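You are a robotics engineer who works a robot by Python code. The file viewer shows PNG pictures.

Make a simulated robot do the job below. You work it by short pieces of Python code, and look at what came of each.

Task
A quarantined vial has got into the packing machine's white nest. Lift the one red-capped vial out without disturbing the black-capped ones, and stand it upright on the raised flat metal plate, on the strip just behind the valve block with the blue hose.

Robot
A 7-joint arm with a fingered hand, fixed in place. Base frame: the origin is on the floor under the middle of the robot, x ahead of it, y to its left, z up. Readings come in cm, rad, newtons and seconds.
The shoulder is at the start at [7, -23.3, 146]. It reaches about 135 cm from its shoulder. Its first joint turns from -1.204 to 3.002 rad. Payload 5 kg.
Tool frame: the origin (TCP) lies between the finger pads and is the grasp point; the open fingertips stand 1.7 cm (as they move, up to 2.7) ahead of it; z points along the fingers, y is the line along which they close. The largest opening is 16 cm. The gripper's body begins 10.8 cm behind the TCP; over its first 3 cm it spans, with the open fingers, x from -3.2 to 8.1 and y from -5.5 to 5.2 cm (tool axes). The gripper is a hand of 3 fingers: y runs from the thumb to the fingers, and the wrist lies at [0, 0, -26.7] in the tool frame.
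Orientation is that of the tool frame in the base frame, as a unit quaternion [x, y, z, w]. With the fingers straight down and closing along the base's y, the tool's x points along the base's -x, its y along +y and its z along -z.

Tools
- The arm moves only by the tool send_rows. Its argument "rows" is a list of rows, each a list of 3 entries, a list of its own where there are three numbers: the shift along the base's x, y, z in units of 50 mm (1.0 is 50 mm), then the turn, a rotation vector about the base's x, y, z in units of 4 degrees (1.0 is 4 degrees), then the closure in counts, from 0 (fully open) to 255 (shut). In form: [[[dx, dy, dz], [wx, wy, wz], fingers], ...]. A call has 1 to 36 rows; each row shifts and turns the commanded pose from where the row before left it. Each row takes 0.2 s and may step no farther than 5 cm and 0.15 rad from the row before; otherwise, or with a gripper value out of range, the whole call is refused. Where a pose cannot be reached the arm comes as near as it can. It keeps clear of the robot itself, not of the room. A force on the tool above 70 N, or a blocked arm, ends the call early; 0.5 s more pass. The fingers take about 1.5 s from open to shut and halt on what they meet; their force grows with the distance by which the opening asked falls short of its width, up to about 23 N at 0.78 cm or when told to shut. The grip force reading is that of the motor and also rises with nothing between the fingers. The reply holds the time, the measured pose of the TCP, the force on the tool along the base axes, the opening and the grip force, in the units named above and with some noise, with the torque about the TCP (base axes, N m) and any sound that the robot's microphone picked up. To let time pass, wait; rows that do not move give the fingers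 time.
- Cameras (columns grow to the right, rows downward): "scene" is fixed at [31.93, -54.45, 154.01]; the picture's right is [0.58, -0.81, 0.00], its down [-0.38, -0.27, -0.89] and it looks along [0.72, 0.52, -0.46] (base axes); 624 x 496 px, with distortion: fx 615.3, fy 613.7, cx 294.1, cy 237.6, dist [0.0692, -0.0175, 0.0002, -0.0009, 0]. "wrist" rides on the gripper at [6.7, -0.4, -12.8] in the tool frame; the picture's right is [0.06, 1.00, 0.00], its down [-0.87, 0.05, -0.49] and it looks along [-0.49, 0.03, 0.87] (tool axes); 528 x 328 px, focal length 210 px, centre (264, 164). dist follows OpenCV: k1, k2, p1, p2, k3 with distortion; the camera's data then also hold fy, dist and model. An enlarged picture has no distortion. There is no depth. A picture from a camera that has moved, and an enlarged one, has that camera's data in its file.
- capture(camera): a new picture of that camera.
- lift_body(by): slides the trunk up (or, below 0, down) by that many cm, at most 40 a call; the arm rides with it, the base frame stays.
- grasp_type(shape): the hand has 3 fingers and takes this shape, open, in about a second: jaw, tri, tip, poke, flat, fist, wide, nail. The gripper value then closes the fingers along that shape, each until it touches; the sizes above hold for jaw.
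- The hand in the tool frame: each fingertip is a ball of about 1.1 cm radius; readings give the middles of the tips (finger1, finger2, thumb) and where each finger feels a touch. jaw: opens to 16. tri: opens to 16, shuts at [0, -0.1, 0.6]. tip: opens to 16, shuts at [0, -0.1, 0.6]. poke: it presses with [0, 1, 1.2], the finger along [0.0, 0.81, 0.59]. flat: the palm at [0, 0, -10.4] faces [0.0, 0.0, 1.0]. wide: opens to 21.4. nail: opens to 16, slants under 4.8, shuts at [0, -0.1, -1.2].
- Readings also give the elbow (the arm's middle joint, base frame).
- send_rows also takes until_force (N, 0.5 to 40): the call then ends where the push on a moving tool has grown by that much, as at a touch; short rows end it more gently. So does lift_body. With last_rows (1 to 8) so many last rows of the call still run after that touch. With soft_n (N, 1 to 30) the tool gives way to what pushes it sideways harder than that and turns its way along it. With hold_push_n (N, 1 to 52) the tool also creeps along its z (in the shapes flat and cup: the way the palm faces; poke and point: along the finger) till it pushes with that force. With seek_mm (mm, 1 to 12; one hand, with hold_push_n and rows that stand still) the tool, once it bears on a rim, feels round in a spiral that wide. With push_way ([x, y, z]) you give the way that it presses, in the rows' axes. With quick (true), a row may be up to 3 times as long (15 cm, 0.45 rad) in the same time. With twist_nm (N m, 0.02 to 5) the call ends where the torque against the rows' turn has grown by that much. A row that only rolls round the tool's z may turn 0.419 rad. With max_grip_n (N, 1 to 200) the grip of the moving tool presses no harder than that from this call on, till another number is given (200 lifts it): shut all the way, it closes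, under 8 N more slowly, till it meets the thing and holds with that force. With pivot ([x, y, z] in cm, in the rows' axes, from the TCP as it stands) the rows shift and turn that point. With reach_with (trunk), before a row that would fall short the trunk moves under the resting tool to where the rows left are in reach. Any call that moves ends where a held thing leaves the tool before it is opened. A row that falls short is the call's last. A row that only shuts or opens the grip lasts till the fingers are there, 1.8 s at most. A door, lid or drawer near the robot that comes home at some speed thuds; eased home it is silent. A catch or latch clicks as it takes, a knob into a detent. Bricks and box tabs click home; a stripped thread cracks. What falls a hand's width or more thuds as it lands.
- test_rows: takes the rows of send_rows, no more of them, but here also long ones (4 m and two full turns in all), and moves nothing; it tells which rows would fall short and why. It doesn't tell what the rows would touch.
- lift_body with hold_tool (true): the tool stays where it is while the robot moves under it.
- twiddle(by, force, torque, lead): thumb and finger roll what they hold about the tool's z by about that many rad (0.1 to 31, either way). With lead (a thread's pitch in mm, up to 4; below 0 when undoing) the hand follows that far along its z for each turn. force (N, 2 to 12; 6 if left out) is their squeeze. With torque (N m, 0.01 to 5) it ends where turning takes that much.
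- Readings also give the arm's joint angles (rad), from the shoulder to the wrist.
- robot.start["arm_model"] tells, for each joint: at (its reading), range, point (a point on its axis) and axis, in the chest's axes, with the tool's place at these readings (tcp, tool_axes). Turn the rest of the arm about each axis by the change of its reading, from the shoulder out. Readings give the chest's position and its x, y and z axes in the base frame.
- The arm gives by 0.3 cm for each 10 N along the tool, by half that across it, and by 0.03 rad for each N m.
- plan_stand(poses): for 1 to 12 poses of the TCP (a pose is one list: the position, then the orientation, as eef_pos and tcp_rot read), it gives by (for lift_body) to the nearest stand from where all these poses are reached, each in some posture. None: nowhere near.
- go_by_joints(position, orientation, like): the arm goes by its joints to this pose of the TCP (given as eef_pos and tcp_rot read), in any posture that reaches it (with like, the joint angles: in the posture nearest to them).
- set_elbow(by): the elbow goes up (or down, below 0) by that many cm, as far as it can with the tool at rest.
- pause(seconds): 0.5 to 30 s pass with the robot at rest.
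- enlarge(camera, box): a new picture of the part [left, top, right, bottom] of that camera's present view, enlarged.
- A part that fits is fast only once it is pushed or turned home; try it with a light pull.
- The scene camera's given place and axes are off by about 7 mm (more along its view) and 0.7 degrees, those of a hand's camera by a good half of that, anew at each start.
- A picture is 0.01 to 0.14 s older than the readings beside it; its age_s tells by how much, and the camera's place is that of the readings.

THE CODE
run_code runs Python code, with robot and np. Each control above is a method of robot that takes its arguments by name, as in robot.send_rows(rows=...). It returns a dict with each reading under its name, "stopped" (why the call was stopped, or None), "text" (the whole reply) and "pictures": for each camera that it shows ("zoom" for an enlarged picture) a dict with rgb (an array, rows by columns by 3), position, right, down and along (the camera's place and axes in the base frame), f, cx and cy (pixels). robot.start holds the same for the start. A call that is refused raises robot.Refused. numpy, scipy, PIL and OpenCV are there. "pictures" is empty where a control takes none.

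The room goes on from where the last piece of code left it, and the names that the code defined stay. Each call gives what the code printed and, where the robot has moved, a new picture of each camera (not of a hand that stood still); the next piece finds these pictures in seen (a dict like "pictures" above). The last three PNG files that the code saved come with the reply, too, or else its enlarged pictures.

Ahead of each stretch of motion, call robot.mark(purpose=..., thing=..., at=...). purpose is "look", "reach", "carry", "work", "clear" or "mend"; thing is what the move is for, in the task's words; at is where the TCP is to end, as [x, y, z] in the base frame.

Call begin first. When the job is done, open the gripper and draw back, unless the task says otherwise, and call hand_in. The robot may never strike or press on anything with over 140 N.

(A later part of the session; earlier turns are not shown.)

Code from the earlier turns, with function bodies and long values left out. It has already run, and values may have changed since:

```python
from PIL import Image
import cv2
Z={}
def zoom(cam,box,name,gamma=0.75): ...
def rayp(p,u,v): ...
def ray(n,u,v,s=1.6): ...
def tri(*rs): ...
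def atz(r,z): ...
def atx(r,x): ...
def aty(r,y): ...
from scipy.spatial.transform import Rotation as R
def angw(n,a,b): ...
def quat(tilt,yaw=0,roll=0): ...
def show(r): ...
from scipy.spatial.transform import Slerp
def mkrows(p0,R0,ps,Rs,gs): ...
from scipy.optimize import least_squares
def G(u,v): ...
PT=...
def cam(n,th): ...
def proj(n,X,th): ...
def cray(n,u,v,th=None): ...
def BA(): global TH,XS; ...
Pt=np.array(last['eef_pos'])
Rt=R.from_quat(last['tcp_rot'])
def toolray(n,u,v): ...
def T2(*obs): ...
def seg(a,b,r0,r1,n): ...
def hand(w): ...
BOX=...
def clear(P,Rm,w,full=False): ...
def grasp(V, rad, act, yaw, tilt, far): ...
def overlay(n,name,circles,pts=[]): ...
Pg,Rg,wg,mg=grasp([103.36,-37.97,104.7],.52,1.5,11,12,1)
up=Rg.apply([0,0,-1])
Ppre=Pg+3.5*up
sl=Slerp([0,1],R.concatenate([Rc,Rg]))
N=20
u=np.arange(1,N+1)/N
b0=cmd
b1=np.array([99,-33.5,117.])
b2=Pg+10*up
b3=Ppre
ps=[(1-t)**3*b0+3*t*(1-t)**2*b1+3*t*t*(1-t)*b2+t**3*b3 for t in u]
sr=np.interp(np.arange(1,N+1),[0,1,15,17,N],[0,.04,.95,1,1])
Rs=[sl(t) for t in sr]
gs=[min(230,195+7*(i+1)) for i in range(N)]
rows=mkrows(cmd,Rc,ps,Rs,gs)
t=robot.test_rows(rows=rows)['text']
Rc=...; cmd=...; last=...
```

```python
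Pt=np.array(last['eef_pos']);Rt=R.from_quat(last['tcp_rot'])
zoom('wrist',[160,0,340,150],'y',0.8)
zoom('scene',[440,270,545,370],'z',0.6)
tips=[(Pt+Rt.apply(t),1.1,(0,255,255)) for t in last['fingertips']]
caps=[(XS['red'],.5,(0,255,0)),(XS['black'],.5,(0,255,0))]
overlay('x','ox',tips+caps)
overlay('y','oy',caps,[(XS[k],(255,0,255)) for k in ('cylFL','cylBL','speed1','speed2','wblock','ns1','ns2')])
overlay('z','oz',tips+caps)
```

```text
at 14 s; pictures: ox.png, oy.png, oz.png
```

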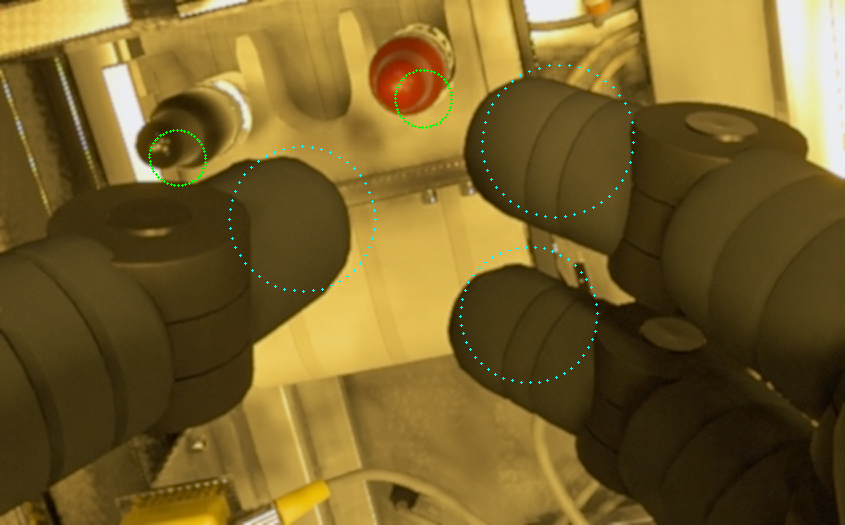

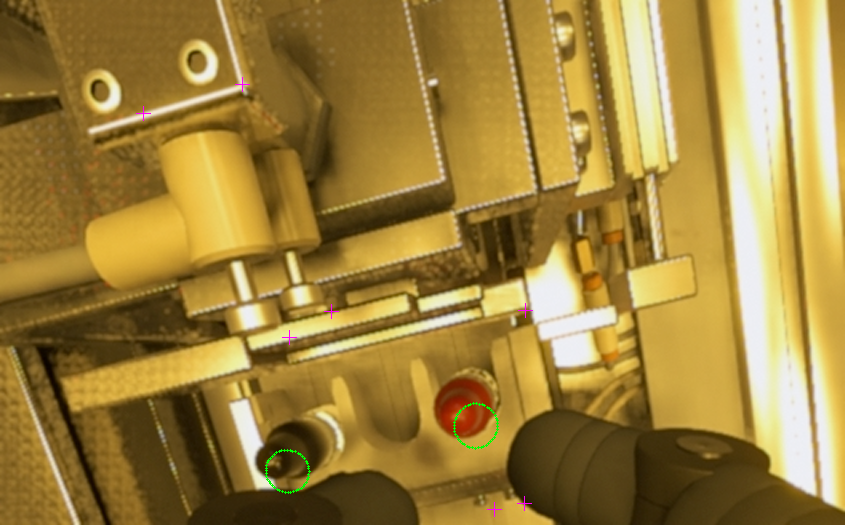

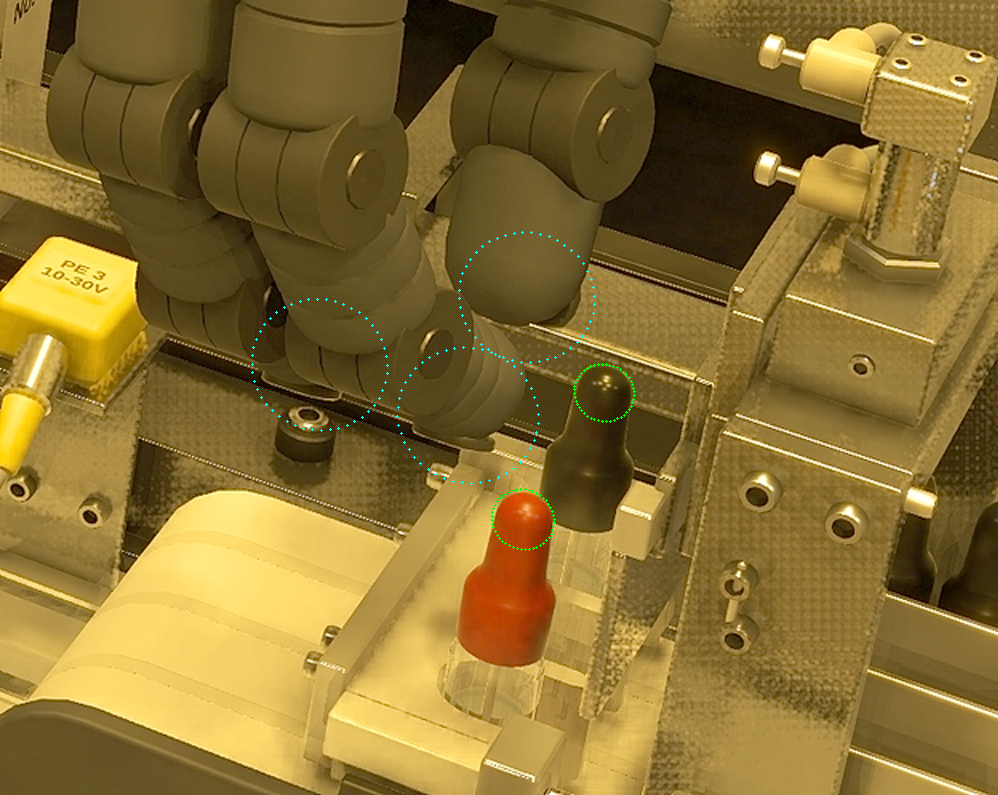

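```python
PT['red']+= [('x',398,85),('z',525,520)]
PT['black']+= [('x',165,142)]
PT['cylFL']+= [('y',198,61)]
PT['cylBL']+= [('y',101,91)]
PT['speed1']+= [('y',252,316)]
PT['speed2']+= [('y',302,299)]
PT['wblock']+= [('y',504,299)]
PT['ns2']+= [('x',430,196)]
PT['ns1']+= [('x',468,188)]
PT['f1dip']=[('z',433,353),('x',720,126)]
PT['thip']=[('z',612,133),('x',150,213)]
print(Z['x']['position'],Rt.inv().apply(Z['x']['position']-Pt),Rt.inv().apply([Z['x']['right'],Z['x']['down'],Z['x']['along']]))
print(R.from_quat([0.982,-0.003,0.19,-0.001]).inv().apply(Z['w']['position']-np.array([97.37,-36.89,116.46])))
VIEW={}
def vid(n):
    key=tuple(np.round(Z[n]['position'],0))
    if key not in VIEW: VIEW[key]=len(VIEW)
    return VIEW[key]
NV=8
def cam(n,th):
    p=Z[n];M=np.array([p['right'],p['down'],p['along']],float).T
    U,_,Vt=np.linalg.svd(M);M=U@Vt
    sc=np.linalg.norm(np.array(p['position'])-np.array([31.93,-54.45,154.01]))<.1
    if sc: t=th[:6]
    else:
        t=th[6:12].copy()
        if len(th)>12: i=vid(n);t=t+th[12+6*i:18+6*i]
    return np.array(p['position'])+M@t[:3],M@R.from_rotvec(t[3:]).as_matrix(),sc
def BA(sp=.08,sr=.003,verbose=True):
    global TH,XS
    names=list(PT);nt=12+6*NV
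    X0=np.concatenate([tri(*[ray(*o) for o in PT[k]])[0] for k in names])
    def res(x):
        th=x[:nt];out=[th[:3]/np.array([.5,.5,.8]),th[3:6]/.009,th[6:9]/.3,th[9:12]/.005,th[12:]/np.tile([sp]*3+[sr]*3,NV)]
        cams={n:cam(n,th) for n in set(o[0] for k in names for o in PT[k])}
        for i,k in enumerate(names):
            for n,u,v in PT[k]:
                o,M,sc=cams[n];c=M.T@(x[nt+3*i:nt+3+3*i]-o);p=Z[n]
                sig=(0.0005 if sc else 0.002)*p['f']*1.6
                out.append((np.array([(p['f']*c[0]/c[2]+p['cx']+.5)*1.6-.5,(p['f']*c[1]/c[2]+p['cy']+.5)*1.6-.5])-[u,v])/sig)
        return np.concatenate(out)
    s=least_squares(res,np.r_[np.zeros(nt),X0],loss='soft_l1',x_scale='jac',max_nfev=60)
    TH=s.x[:nt];XS={k:s.x[nt+3*i:nt+3+3*i] for i,k in enumerate(names)}
    print('th',TH[:12+6*len(VIEW)].reshape(-1,6).round(4),'cost',s.cost)
    for k in names:
        if verbose: print(k,XS[k].round(2),[(n,(proj(n,XS[k],TH)-[u,v]).round(1).tolist()) for n,u,v in PT[k]])
BA()
for k in('f1dip','thip','red','black'): print(k,Rt.inv().apply(XS[k]-Pt).round(2))
caps=[(XS['red'],.5,(0,255,0)),(XS['black'],.5,(0,255,0))]
overlay('x','ox',tips+caps);overlay('z','oz',tips+caps)
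```

```text
[102.03 -39.89 122.36] [  6.53699653  -0.52564694 -12.81049069] [[ 0.06570209  0.997835    0.00103122]
 [-0.86918685  0.05770838 -0.49111309]
 [-0.49015727  0.03133014  0.8711543 ]]
[  6.78477807  -0.42315937 -12.888166  ]
th [[-2.260e-02 -3.480e-01 -4.809e-01  4.400e-03  1.500e-02 -8.000e-04]
 [ 2.505e-01  4.630e-02  1.587e-01 -5.000e-03 -2.000e-03 -9.000e-04]
 [ 1.140e-02 -2.280e-02  6.690e-02 -2.000e-04  7.000e-04 -5.000e-04]
 [-7.200e-03 -9.000e-04 -1.530e-02 -3.000e-04 -1.100e-03  2.000e-04]
 [ 9.600e-03  2.760e-02 -2.780e-02 -8.000e-04 -3.000e-04 -1.000e-04]] cost 15.100391684415882
knob [ 98.37 -12.33 109.28] [('a', [-1.4, -2.1]), ('k', [-1.0, -0.1]), ('s', [0.7, -0.1])]
sensor [113.07 -26.68 100.15] [('j', [-4.8, 0.5]), ('k', [-2.4, 4.5]), ('s', [1.2, -0.4])]
bolt [116.82 -14.85  96.22] [('j', [-0.0, 0.1]), ('k', [0.5, 2.0]), ('t', [0.2, 0.3])]
bolt2 [116.78 -30.61  96.27] [('f', [-0.4, -0.1]), ('s', [0.2, -0.0])]
hole1 [102.04  -2.43  94.74] [('a', [0.2, -0.4]), ('k', [0.6, -1.1]), ('s', [0.1, 0.0])]
hole2 [112.77  -2.45  94.74] [('k', [-0.1, -0.4]), ('t', [-0.0, -0.1])]
hole3 [101.89 -14.99  94.69] [('j', [0.2, 0.1]), ('s', [-0.1, 0.0])]
hole4 [101.68  -8.62  94.69] [('a', [-0.1, -0.2]), ('s', [0.1, -0.0])]
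screwL [91.56  3.58 94.61] [('g', [0.3, 0.3]), ('c', [0.4, 0.1]), ('s', [-0.4, 0.2])]
screwR [ 90.95 -17.01  94.64] [('g', [-0.0, 0.0]), ('c', [-0.1, 0.2])]
red [103.53 -38.25 104.79] [('q', [-1.8, 0.6]), ('r', [2.4, -2.2]), ('x', [0.5, -0.5]), ('z', [-1.0, -0.4])]
black [108.05 -38.15 104.81] [('q', [-1.1, 0.1]), ('r', [0.8, 6.0]), ('x', [-2.1, 0.6])]
cylFL [104.02 -42.48 115.07] [('o', [0.5, -0.2]), ('r', [0.9, 0.5]), ('y', [0.0, 0.3])]
cylBL [104.92 -42.47 115.07] [('o', [0.2, -0.1]), ('r', [0.6, -0.1]), ('y', [0.1, 0.1])]
speed1 [104.41 -40.48 114.42] [('o', [-0.7, -0.0]), ('r', [-0.1, -0.2]), ('y', [-0.0, -0.2])]
speed2 [104.41 -40.76 112.29] [('o', [-1.7, -0.2]), ('r', [-3.0, -0.8]), ('y', [-0.2, -1.4])]
ns1 [102.88 -35.34 100.88] [('q', [2.7, 0.6]), ('r', [-1.9, -0.1]), ('x', [0.3, 0.1])]
ns2 [103.76 -35.34 100.91] [('q', [2.6, 0.5]), ('r', [-1.9, 0.0]), ('x', [0.2, 0.1])]
ns3 [107.5  -35.3  100.88] [('q', [2.2, 0.3]), ('r', [-1.7, 0.3])]
ns4 [109.11 -35.33 101.21] [('q', [0.5, 0.1]), ('r', [-0.4, 0.1])]
wblock [101.91 -40.4  107.09] [('q', [0.7, -0.0]), ('r', [-0.6, -0.0]), ('y', [0.0, -0.1])]
led [101.12 -36.68  97.66] [('f', [-1.7, -0.2]), ('r', [3.7, -0.5])]
plateBR [114.52 -19.65  94.65] [('j', [1.4, 0.9]), ('s', [-1.3, 0.1])]
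bpL [ 99.57  -4.93 109.11] [('a', [0.1, -0.1]), ('k', [0.1, -0.5])]
bpR [ 99.61 -15.94 109.21] [('a', [-0.0, 0.1]), ('k', [-0.1, 0.2])]
ss1 [113.4  -25.94  94.55] [('j', [0.3, -0.4]), ('k', [0.5, -2.2])]
ss2 [113.4  -27.53  94.56] [('j', [0.3, -0.4]), ('k', [0.5, -2.2])]
f1dip [ 99.23 -37.38 110.24] [('z', [0.9, 0.4]), ('x', [0.1, 0.5])]
thip [106.25 -37.91 111.01] [('z', [2.5, 0.6]), ('x', [0.3, 0.9])]
f1dip [ 2.61  3.68 -1.49]
thip [ 1.24 -3.25 -2.09]
red [ 1.12 -0.32  4.05]
black [-0.27 -4.63  4.05]
at 14 s; pictures: ox.png, oz.png
```

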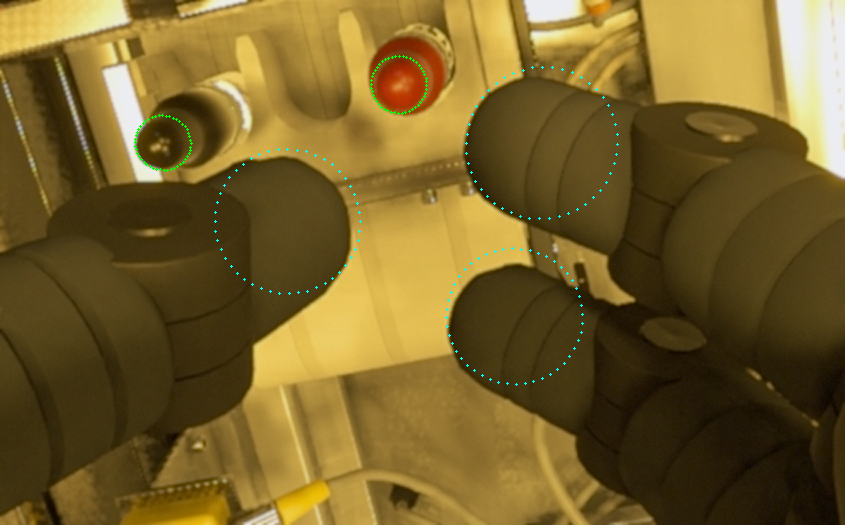

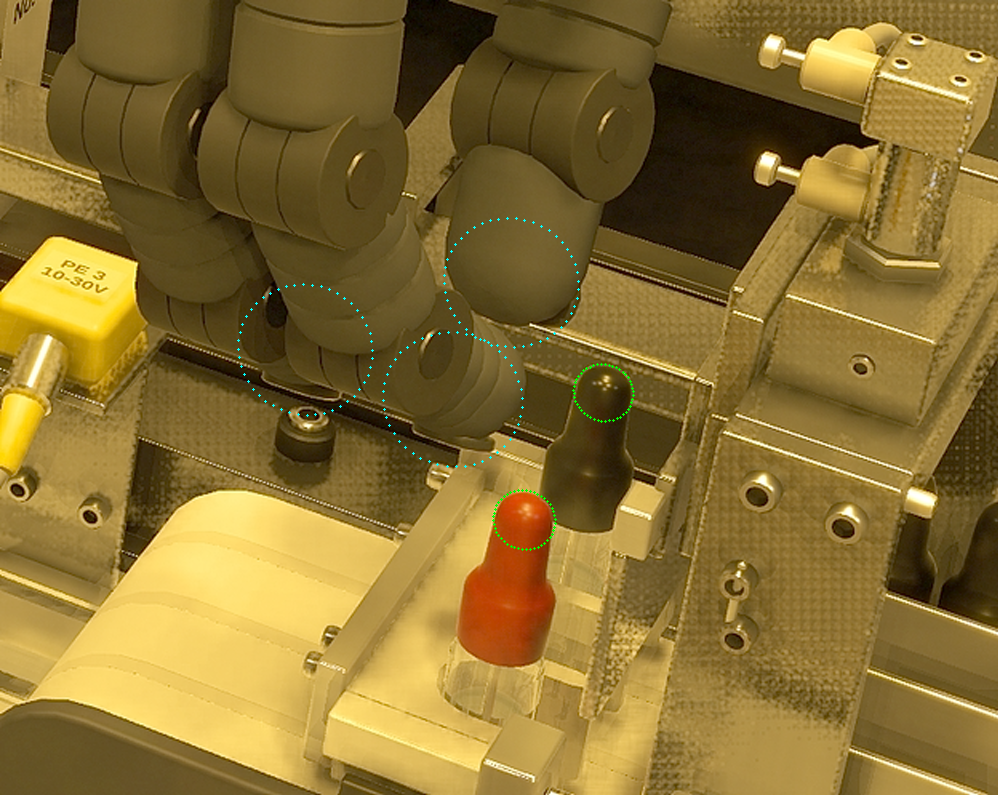

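```python
sh=np.array([.14,-.28,-.32])
BL=np.array([b[0] for b in BOX.values()])+sh;BH=np.array([b[1] for b in BOX.values()])+sh
V=XS['red']-[0,0,.42];m=np.array([.74,-.06,.45])
d=V-(Pt+Rt.apply(m));print(d,d+3.5*up)
Pg=cmd+d
ps=[Pg+up*h+(cmd-(Pg+up*3.6))*k for h,k in((3.1,.5),(2.5,.1),(1.9,0),(1.3,0),(.8,0),(.35,0),(0,0))]
rows=mkrows(cmd,Rc,ps,[Rc]*len(ps),[230]*len(ps))
robot.mark(purpose='reach',thing='red-capped vial',at=Pg.round(1).tolist())
last=robot.send_rows(rows=rows,until_force=3);show(last);cmd=Pg.copy();print(cmd)
Pt=np.array(last['eef_pos']);Rt=R.from_quat(last['tcp_rot'])
zoom('wrist',[205,110,325,190],'x2',0.7)
zoom('scene',[455,295,535,375],'z2',0.6)
```

```text
[ 0.17003845 -1.17799303 -3.85215918] [ 0.13724407 -0.44340956 -0.43027203]
stopped None
time 16.0
eef_pos [103.69, -37.48, 104.74]
tcp_rot [-0.595, 0.797, -0.086, -0.059]
ft_force [0.5, -0.4, -0.4]
wrist_torque [0.0, 0.01, 0.0]
gripper_width 1.63
finger_force 0.1
fingertips [[1.47, 1.83, 0.58], [-1.52, 1.78, 0.61], [-0.02, -1.88, 0.52]]
joint angles [1.817, 0.3, -2.258, 0.792, -1.377, 0.396, -0.829]
elbow [60.54, -37.03, 147.48]
chest position [0.79, -0.4, 136.23]
joints allow a turn about the tool's z of [3.84, -2.269]
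[103.68519219 -37.58860405 104.65702161]
at 16 s; pictures: scene, wrist, x2.png, z2.png
```

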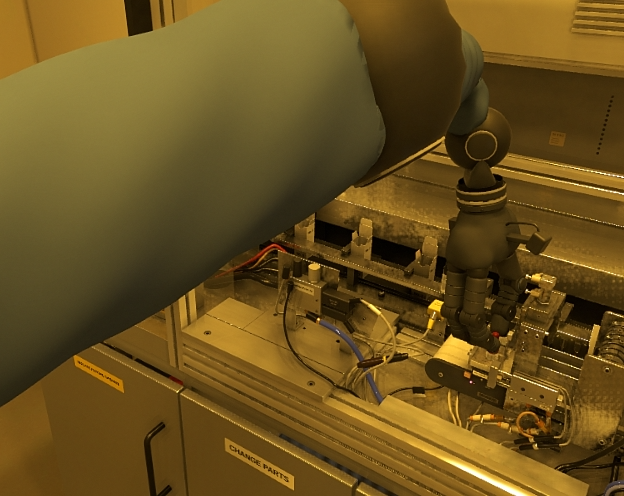

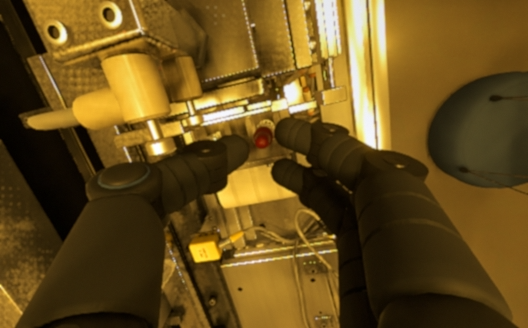

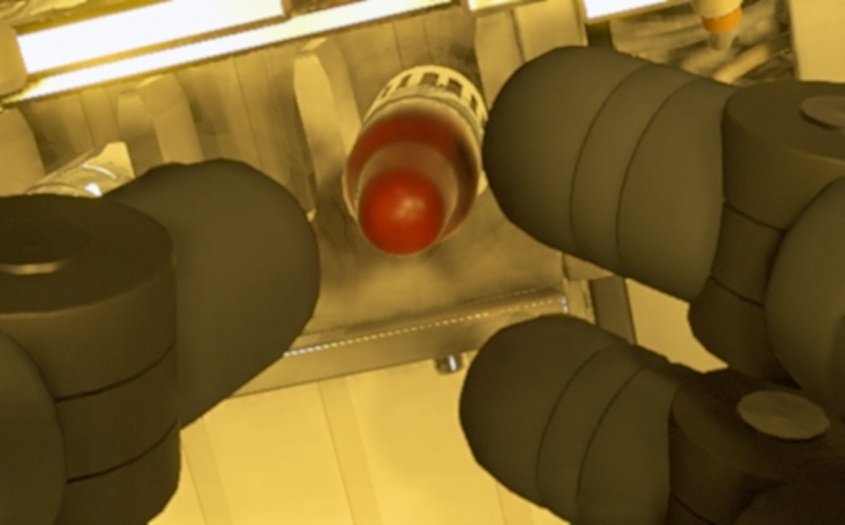

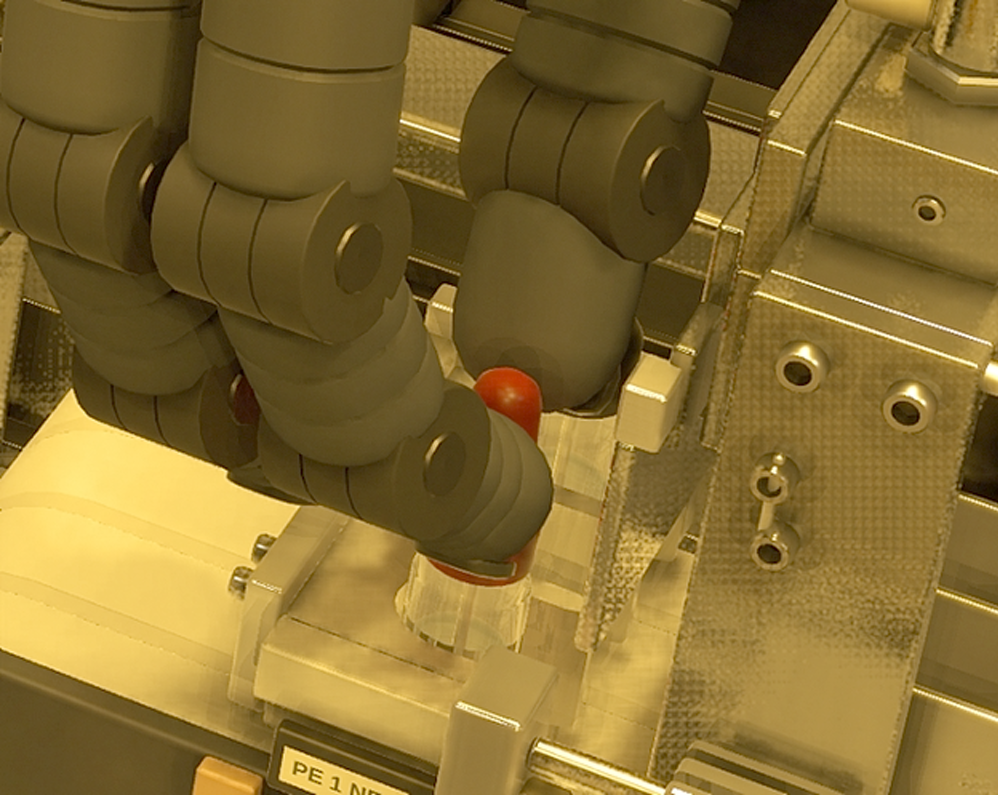

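```python
rows=[[[0,0,-.18/5],[0,0,0],230],[[0,0,0],[0,0,0],255],[[0,0,0],[0,0,0],255],[[0,0,0],[0,0,0],255]]
last=robot.send_rows(rows=rows,max_grip_n=6);cmd=cmd+[0,0,-.18];print(last['text'])
Pt=np.array(last['eef_pos']);Rt=R.from_quat(last['tcp_rot'])
zoom('wrist',[205,110,325,190],'x3',0.7)
zoom('scene',[455,295,535,375],'z3',0.6)
```

```text
time: 17.7
eef_pos: [103.6, -37.42, 104.5]
tcp_rot: [-0.594, 0.798, -0.086, -0.059]
ft_force: [-0.1, -0.1, 0.1]
mean force: [-0.08, 0.42, 0.04]
wrist_torque: [-0.02, 0.01, 0.01]
gripper_width: 0.08
finger_force: 6.3
shape: tip
fingertips: [[1.56, 1.24, 0.64], [-1.47, 0.65, 0.39], [-0.02, -1.0, 0.48]]
touch: [[1.01, 0.64, 0.64], -, [0.52, -0.23, 0.57]]
joint angles: [1.815, 0.3, -2.258, 0.792, -1.375, 0.396, -0.829]
elbow: [60.57, -37.43, 147.09]
joints allow a turn about the tool's z of: [3.84, -2.269]
trunk travel left (down, up): [-75.0, 19.0]
chest position: [0.79, -0.4, 136.23]
chest axes: [[1.0, 0.0, -0.006], [0.0, 1.0, 0.0034], [0.006, -0.0034, 1.0]]
at 18 s; pictures: scene, wrist, x3.png, z3.png
```

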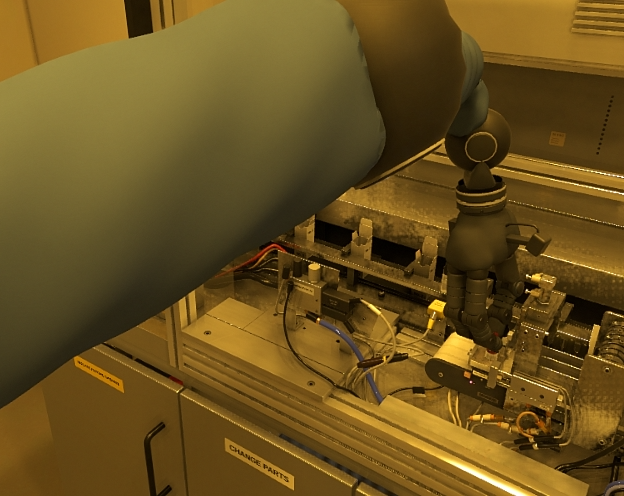

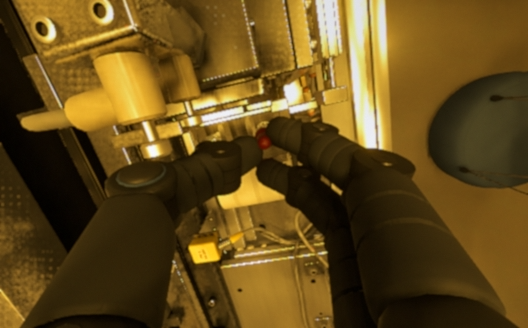

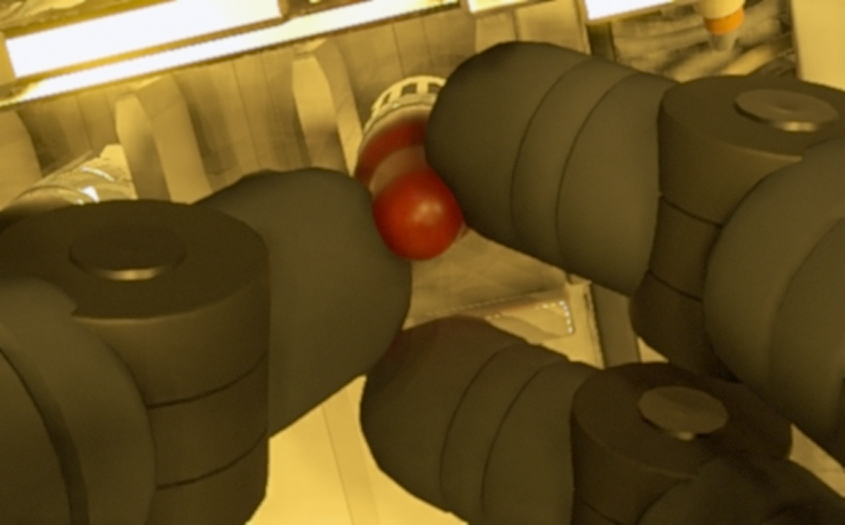

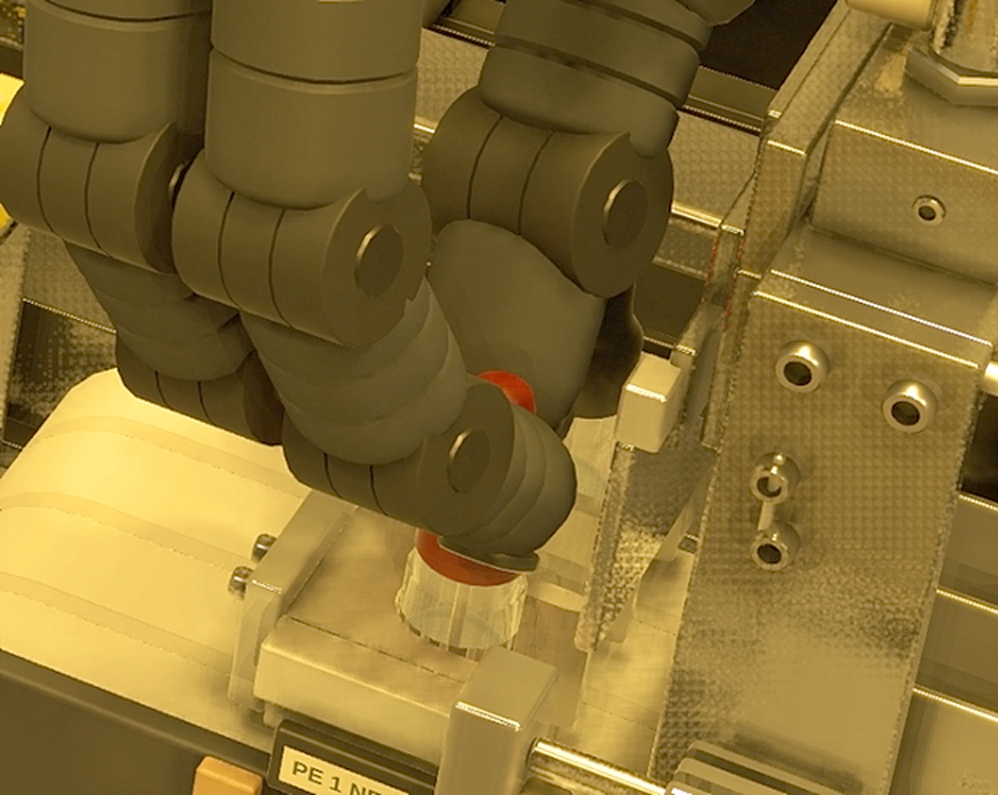

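```python
mt=np.array([.765,.205,.6])
Vg=Pt+Rt.apply(mt);print('pinch',Vg)
Rp=R.from_euler('z',105,degrees=True)*Rg
Pp=np.array([108,-11.5,100.0])-Rp.apply(mt);print(Pp)
robot.mark(purpose='carry',thing='red-capped vial',at=Pp.round(1).tolist())
offs=[[0,0,.3],[0,0,.8],[0,0,1.4],[0,0,2.1],[0,0,2.8],[0,.05,3.5],[0,.2,4.2],[0,.5,4.8]]
ps=[cmd+o for o in offs]
last=robot.send_rows(rows=mkrows(cmd,Rc,ps,[Rc]*len(ps),[255]*len(ps)),until_force=5);cmd=ps[-1];print(last['text'])
Pt=np.array(last['eef_pos']);Rt=R.from_quat(last['tcp_rot'])
zoom('wrist',[205,100,325,180],'x4',0.7)
zoom('scene',[440,275,540,375],'z4',0.6)
```

```text
pinch [103.18835946 -38.20406771 104.04940052]
[107.13540958 -11.30516422 100.44919086]
time: 20.8
eef_pos: [103.73, -37.14, 109.21]
tcp_rot: [-0.594, 0.798, -0.086, -0.059]
ft_force: [0.7, 0.3, 0.5]
wrist_torque: [0.02, 0.0, -0.01]
gripper_width: 0.0
finger_force: 6.3
shape: tip
fingertips: [[1.48, 1.19, 0.76], [-1.55, 0.7, 0.5], [0.06, -1.02, 0.55]]
touch: [[0.97, 0.54, 0.66], -, [0.53, -0.22, 0.59]]
joint angles: [1.861, 0.29, -2.258, 0.78, -1.426, 0.419, -0.859]
elbow: [60.14, -36.68, 149.72]
joints allow a turn about the tool's z of: [3.84, -2.269]
trunk travel left (down, up): [-75.0, 19.0]
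chest position: [0.79, -0.39, 136.23]
chest axes: [[1.0, 0.0, -0.006], [0.0, 1.0, 0.0033], [0.006, -0.0033, 1.0]]
at 21 s; pictures: scene, wrist, x4.png, z4.png
```

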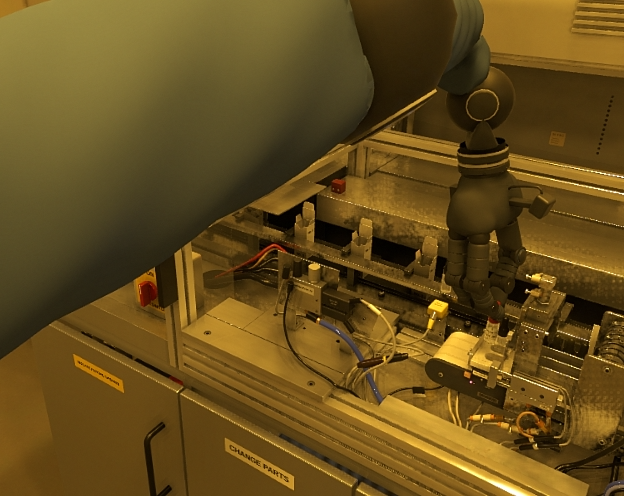

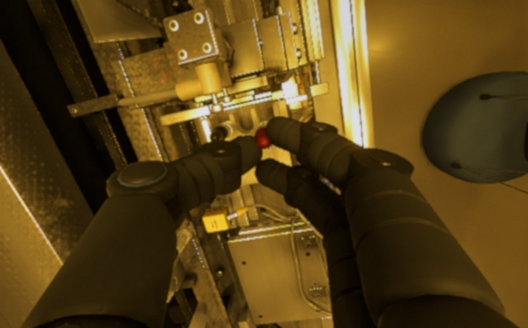

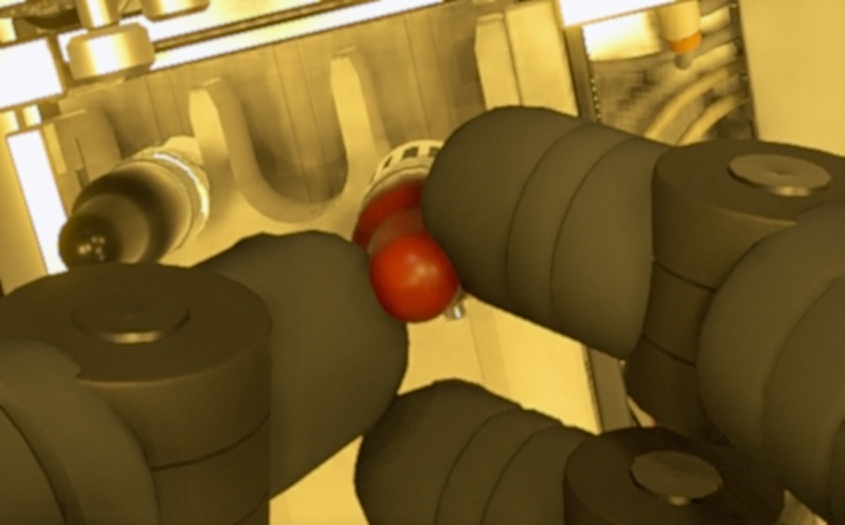

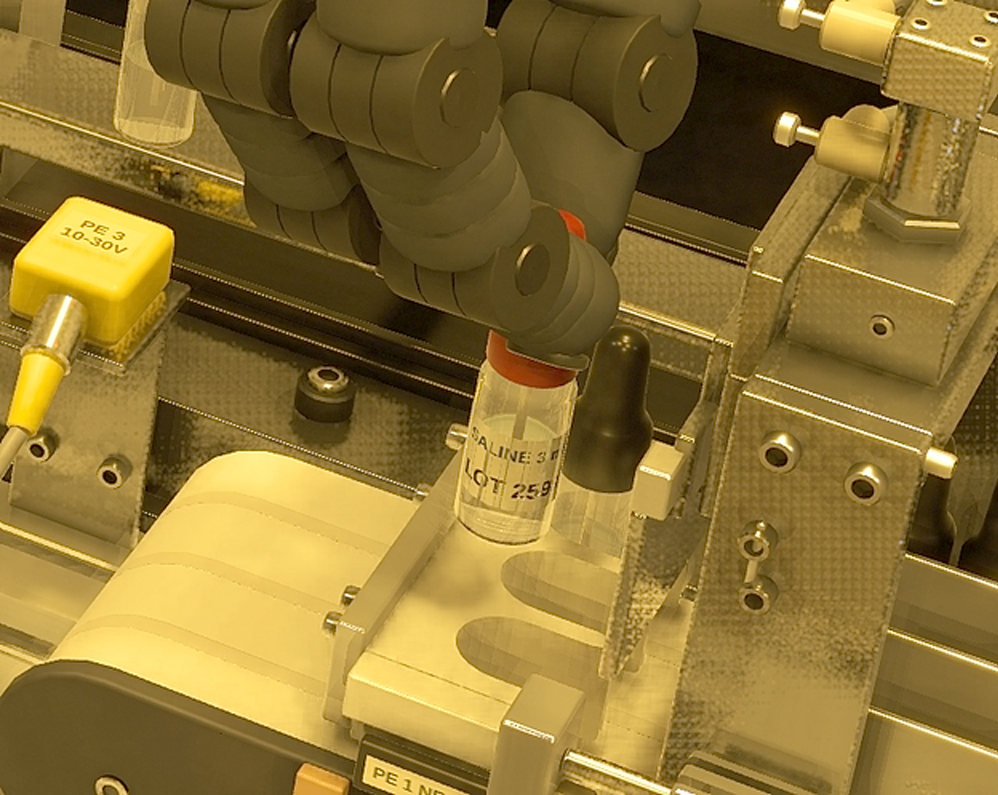

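```python
top=T2(('z4',557,238),('x4',413,277));print('top',top)
bot=atx(cray('z4',500,512),top[0][0]);print('bot',bot, T2(('z4',500,512),('x4',421,196)))
print('black now',proj('z4',XS['black'],TH), 'seen (624,351)')
print('plate pts',[atz(cray('s',*uv),94.7) for uv in((250,283),(400,297),(104,68),(487,90),(243,312),(445,325))])
print('valve y',atx(cray('a',290,400),97.3),atx(cray('a',510,480),97.3),atx(cray('a',715,590),97.3))
foot=Rt.inv().apply(bot-Pt);print('foot in tool',foot)
Pp=np.array([107.8,-11.5,94.7])-Rp.apply(foot);print('place TCP',Pp,clear(Pp,Rp,3,True))
Pa=Pp+[0,0,2.5]
N=27;u=np.arange(1,N+1)/N;s=u*u*(3-2*u)*.5+u*.5
b0=cmd;b1=cmd+[0,7,3.5];b2=Pa+[0.5,-3,13];b3=Pa
ps=[(1-t)**3*b0+3*t*(1-t)**2*b1+3*t*t*(1-t)*b2+t**3*b3 for t in s]
sr=np.clip((np.arange(1,N+1)-2)/20,0,1);sr=.4*sr*sr*(3-2*sr)+.6*sr
Rs=[R.from_euler('z',105*t,degrees=True)*Rg for t in sr]
print([round(float(clear(p,r_,.5)),1) for p,r_ in zip(ps,Rs)])
print(np.array([p+r_.apply(foot) for p,r_ in zip(ps,Rs)]).round(1))
rows=mkrows(cmd,Rc,ps,Rs,[255]*N)
print(max(np.radians(np.linalg.norm(r[1])*4) for r in rows))
print(robot.test_rows(rows=rows+[[[0,0,-.7],[0,0,0],255]])['text'])
```

```text
top (array([103.25, -37.8 , 109.67]), [0.0, 0.0])
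bot [103.25 -37.71 104.04] (array([103.5 , -37.7 , 103.87]), [0.05, 0.05])
black now [622.67960848 352.56209308] seen (624,351)
plate pts [array([104.23,  -7.21,  94.7 ]), array([103.97, -15.02,  94.7 ]), array([114.32,  -0.62,  94.7 ]), array([114.5 , -19.74,  94.7 ]), array([102.71,  -6.75,  94.7 ]), array([102.65, -17.35,  94.7 ])]
valve y [ 97.3   -8.83 106.87] [ 97.3  -14.39 106.87] [ 97.3  -19.32 106.04]
foot in tool [-0.34208642  0.64719563  5.17187729]
place TCP [107.11447491 -11.19500892  99.86925873] [('bp', 'palm', 1.78), ('cable', 'f2tip', 1.81), ('valve', 'palm', 1.91), ('bp2', 'f2prox', 2.58), ('plate', 'f2tip', 2.97)]
[2.0, 2.5, 3.1, 3.8, 4.4, 5.1, 6.0, 6.9, 7.3, 6.5, 5.7, 4.8, 4.2, 3.7, 3.2, 3.0, 3.0, 3.1, 3.2, 3.5, 3.7, 3.7, 3.3, 3.1, 2.8, 2.6, 2.4]
[[103.2 -37.2 104.3]
 [103.2 -36.7 104.6]
 [103.3 -36.  104.9]
 [103.4 -35.3 105.2]
 [103.5 -34.4 105.5]
 [103.7 -33.4 105.8]
 [103.9 -32.3 106.1]
 [104.2 -31.1 106.4]
 [104.4 -29.8 106.6]
 [104.7 -28.5 106.8]
 [105.1 -27.  106.9]
 [105.4 -25.6 107. ]
 [105.7 -24.1 106.9]
 [106.  -22.6 106.8]
 [106.4 -21.1 106.5]
 [106.7 -19.7 106.1]
 [106.9 -18.4 105.6]
 [107.2 -17.2 105. ]
 [107.4 -16.1 104.3]
 [107.6 -15.  103.5]
 [107.7 -14.2 102.7]
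 [107.8 -13.4 101.7]
 [107.8 -12.8 100.8]
 [107.8 -12.4  99.8]
 [107.8 -12.   98.9]
 [107.8 -11.7  98. ]
 [107.8 -11.5  97.2]]
0.10977248330418349
every row is in reach
fingertips at the last pose, as now bent (base frame): [[108.6, -12.3, 98.4], [105.7, -11.7, 98.0], [107.2, -10.1, 98.4]]
at 21 s; pictures: scene, wrist
```

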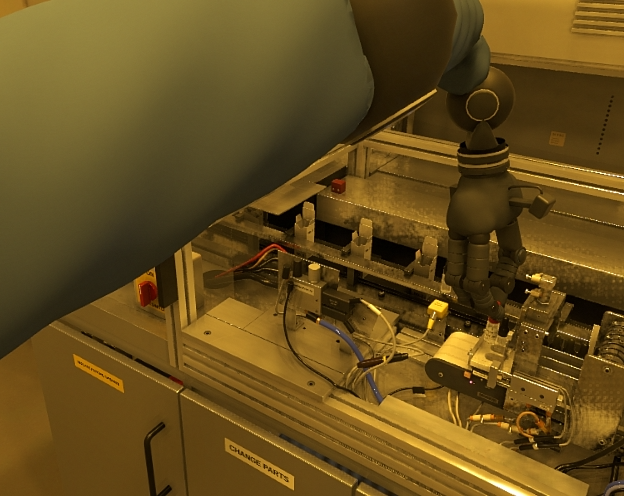

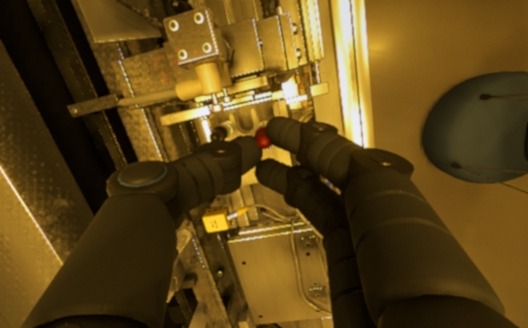

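```python
Pp=np.array([107.5,-11.5,94.7])-Rp.apply(foot);Pa=Pp+[0,0,2.0]
b2=Pa+[0.8,-3,13];b3=Pa
ps=[(1-t)**3*b0+3*t*(1-t)**2*b1+3*t*t*(1-t)*b2+t**3*b3 for t in s]
rows=mkrows(cmd,Rc,ps,Rs,[255]*N)
print(min(clear(p,r_,.5) for p,r_ in zip(ps,Rs)))
t=robot.test_rows(rows=rows)['text']
if t.startswith('every'):
    robot.mark(purpose='carry',thing='red-capped vial',at=Pp.round(1).tolist())
    last=robot.send_rows(rows=rows);cmd=Pa.copy();Rc=Rp;print(last['text'],cmd)
    Pt=np.array(last['eef_pos']);Rt=R.from_quat(last['tcp_rot'])
    zoom('wrist',[205,100,325,180],'x5',0.7)
    zoom('scene',[270,200,420,330],'z5',0.6)
```

```text
2.005537072559312
time: 27.3
eef_pos: [106.83, -11.09, 101.87]
tcp_rot: [0.995, -0.015, 0.097, -0.035]
ft_force: [-0.3, 1.0, -0.8]
wrist_torque: [0.02, 0.01, 0.04]
gripper_width: 0.0
finger_force: 5.8
shape: tip
fingertips: [[1.48, 1.19, 0.76], [-1.55, 0.7, 0.5], [0.02, -1.05, 0.46]]
touch: [[1.02, 0.44, 0.7], -, [0.5, -0.23, 0.59]]
joint angles: [1.829, 0.215, -2.201, 1.016, -0.998, 0.4, -2.206]
elbow: [61.17, -32.36, 148.35]
joints allow a turn about the tool's z of: [5.585, -1.047]
trunk travel left (down, up): [-75.0, 19.0]
chest position: [0.76, -0.34, 136.19]
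chest axes: [[1.0, 0.0, -0.0061], [0.0, 1.0, 0.0026], [0.0061, -0.0026, 1.0]] [106.81447491 -11.19500892 101.86925873]
at 27 s; pictures: scene, wrist, x5.png, z5.png
```

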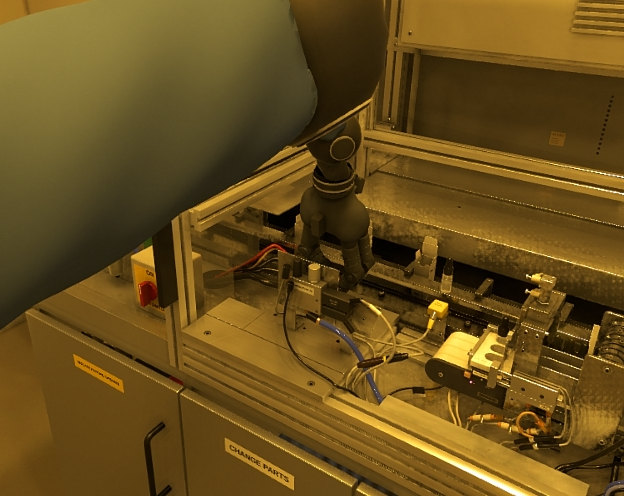

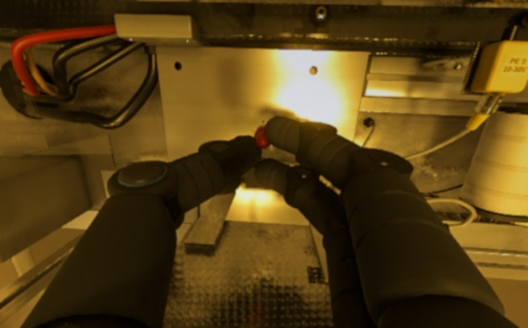

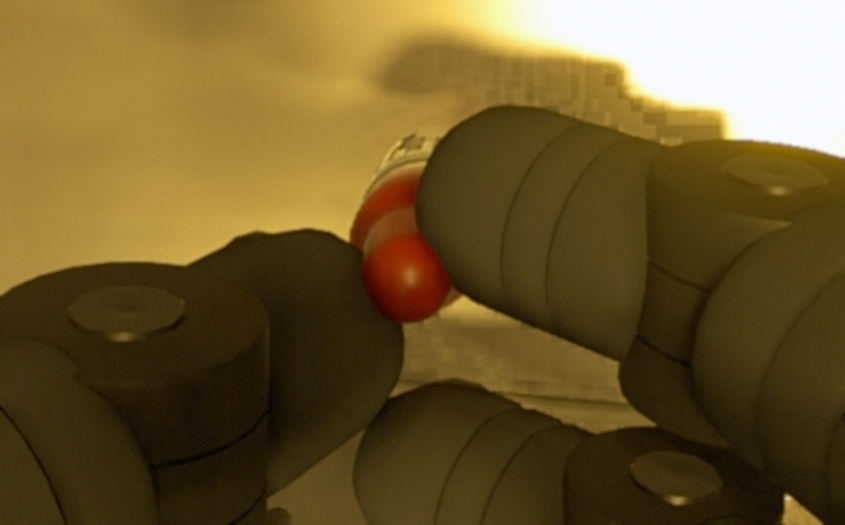

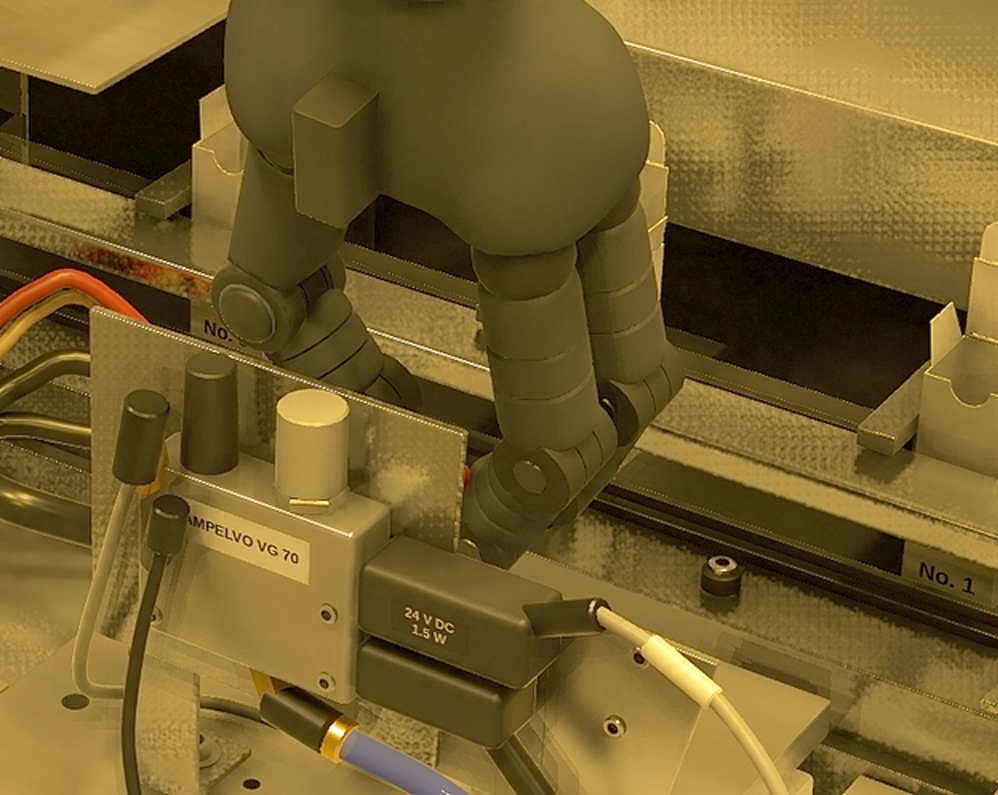

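```python
steps=[.45,.5,.35,.2,.12]+[.08]*12
rows=[[[0,0,-h/5],[0,0,0],255] for h in steps]
last=robot.send_rows(rows=rows,until_force=1.5);print(last['text'])
Pt=np.array(last['eef_pos']);Rt=R.from_quat(last['tcp_rot'])
zoom('wrist',[205,100,325,180],'x6',0.7)
```

```text
time: 29.5
eef_pos: [106.71, -11.03, 100.28]
tcp_rot: [0.995, -0.015, 0.097, -0.035]
ft_force: [0.1, 0.7, 1.2]
wrist_torque: [-0.04, -0.01, 0.01]
gripper_width: 0.0
finger_force: 6.2
shape: tip
fingertips: [[1.48, 1.19, 0.76], [-1.55, 0.7, 0.5], [0.02, -1.05, 0.46]]
touch: [[1.02, 0.46, 0.75], -, [0.4, -0.31, 0.65]]
joint angles: [1.812, 0.213, -2.203, 1.012, -0.986, 0.387, -2.204]
elbow: [61.44, -32.23, 146.96]
joints allow a turn about the tool's z of: [5.585, -1.047]
trunk travel left (down, up): [-75.2, 18.8]
chest position: [0.75, -0.34, 136.19]
chest axes: [[1.0, 0.0, -0.006], [0.0, 1.0, 0.0026], [0.006, -0.0026, 1.0]]
stopped in row 8: the force on the tool changed by as much as was asked; the commanded pose now lies on the row's line, as far along as the tool got
at 29 s; pictures: scene, wrist, x6.png
```

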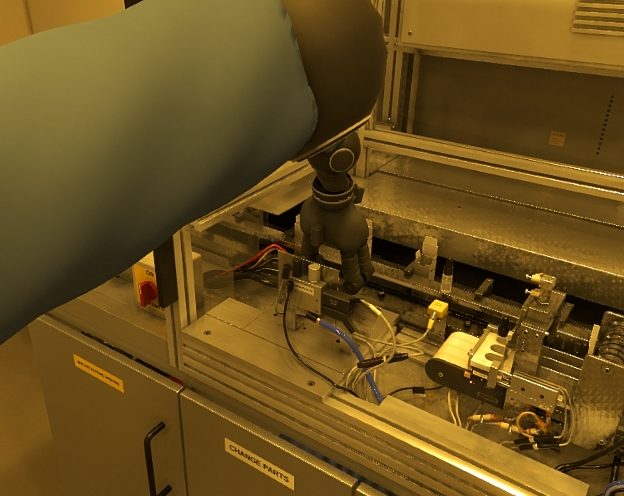

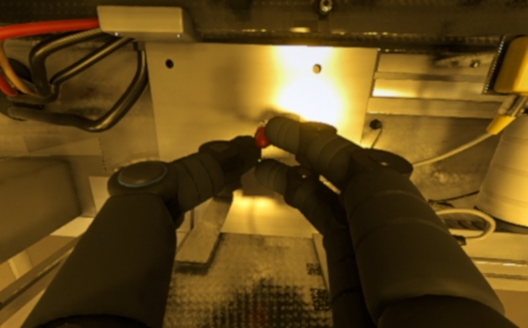

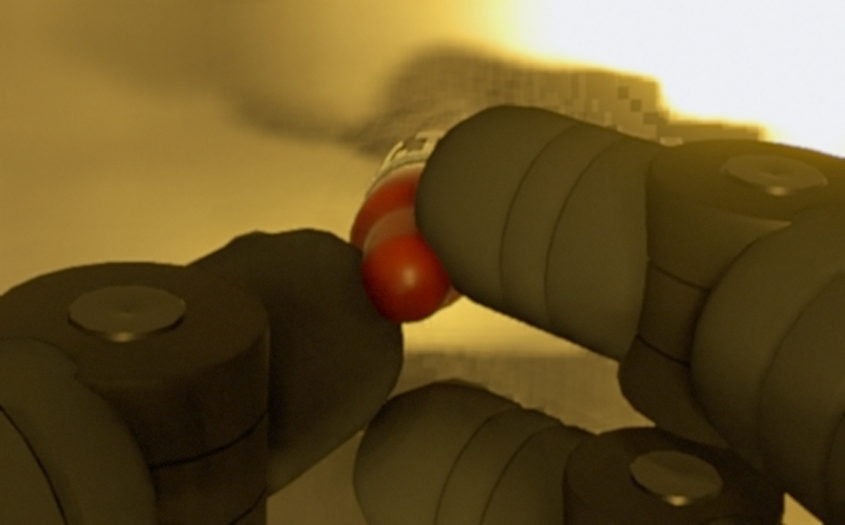

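```python
r=robot.pause(seconds=0.6);print(r['text'])
zoom('wrist',[140,30,400,200],'y6',0.8)
print('hole2',proj('y6',XS['hole2'],TH))
o,M,_=cam('x6',TH)
tp=atz(cray('x6',406,277),100.45);print('top',tp,'foot if upright',proj('x6',tp-[0,0,5.75],TH))
overlay('x6','ox6',[(tp,.5,(0,255,0)),(tp-[0,0,1.9],.75,(0,255,0)),(tp-[0,0,5.2],.8,(0,255,255))])
```

```text
time: 30.1
eef_pos: [106.71, -11.04, 100.28]
tcp_rot: [0.995, -0.015, 0.097, -0.035]
ft_force: [0.0, 0.2, 0.3]
mean force: [-0.26, 0.14, 0.37]
wrist_torque: [0.01, -0.02, 0.0]
gripper_width: 0.0
finger_force: 5.9
shape: tip
fingertips: [[1.48, 1.19, 0.76], [-1.55, 0.7, 0.5], [0.02, -1.05, 0.46]]
touch: [[0.98, 0.51, 0.73], -, [0.5, -0.3, 0.57]]
joint angles: [1.812, 0.213, -2.203, 1.012, -0.986, 0.387, -2.204]
elbow: [61.44, -32.23, 146.96]
trunk travel left (down, up): [-75.2, 18.8]
chest position: [0.75, -0.34, 136.19]
chest axes: [[1.0, 0.0, -0.006], [0.0, 1.0, 0.0026], [0.006, -0.0026, 1.0]]
hole2 [112.98218778 105.77165252]
top [107.66 -11.01 100.45] foot if upright [434.63507408 188.41437467]
at 30 s; pictures: scene, wrist, y6.png, ox6.png
```

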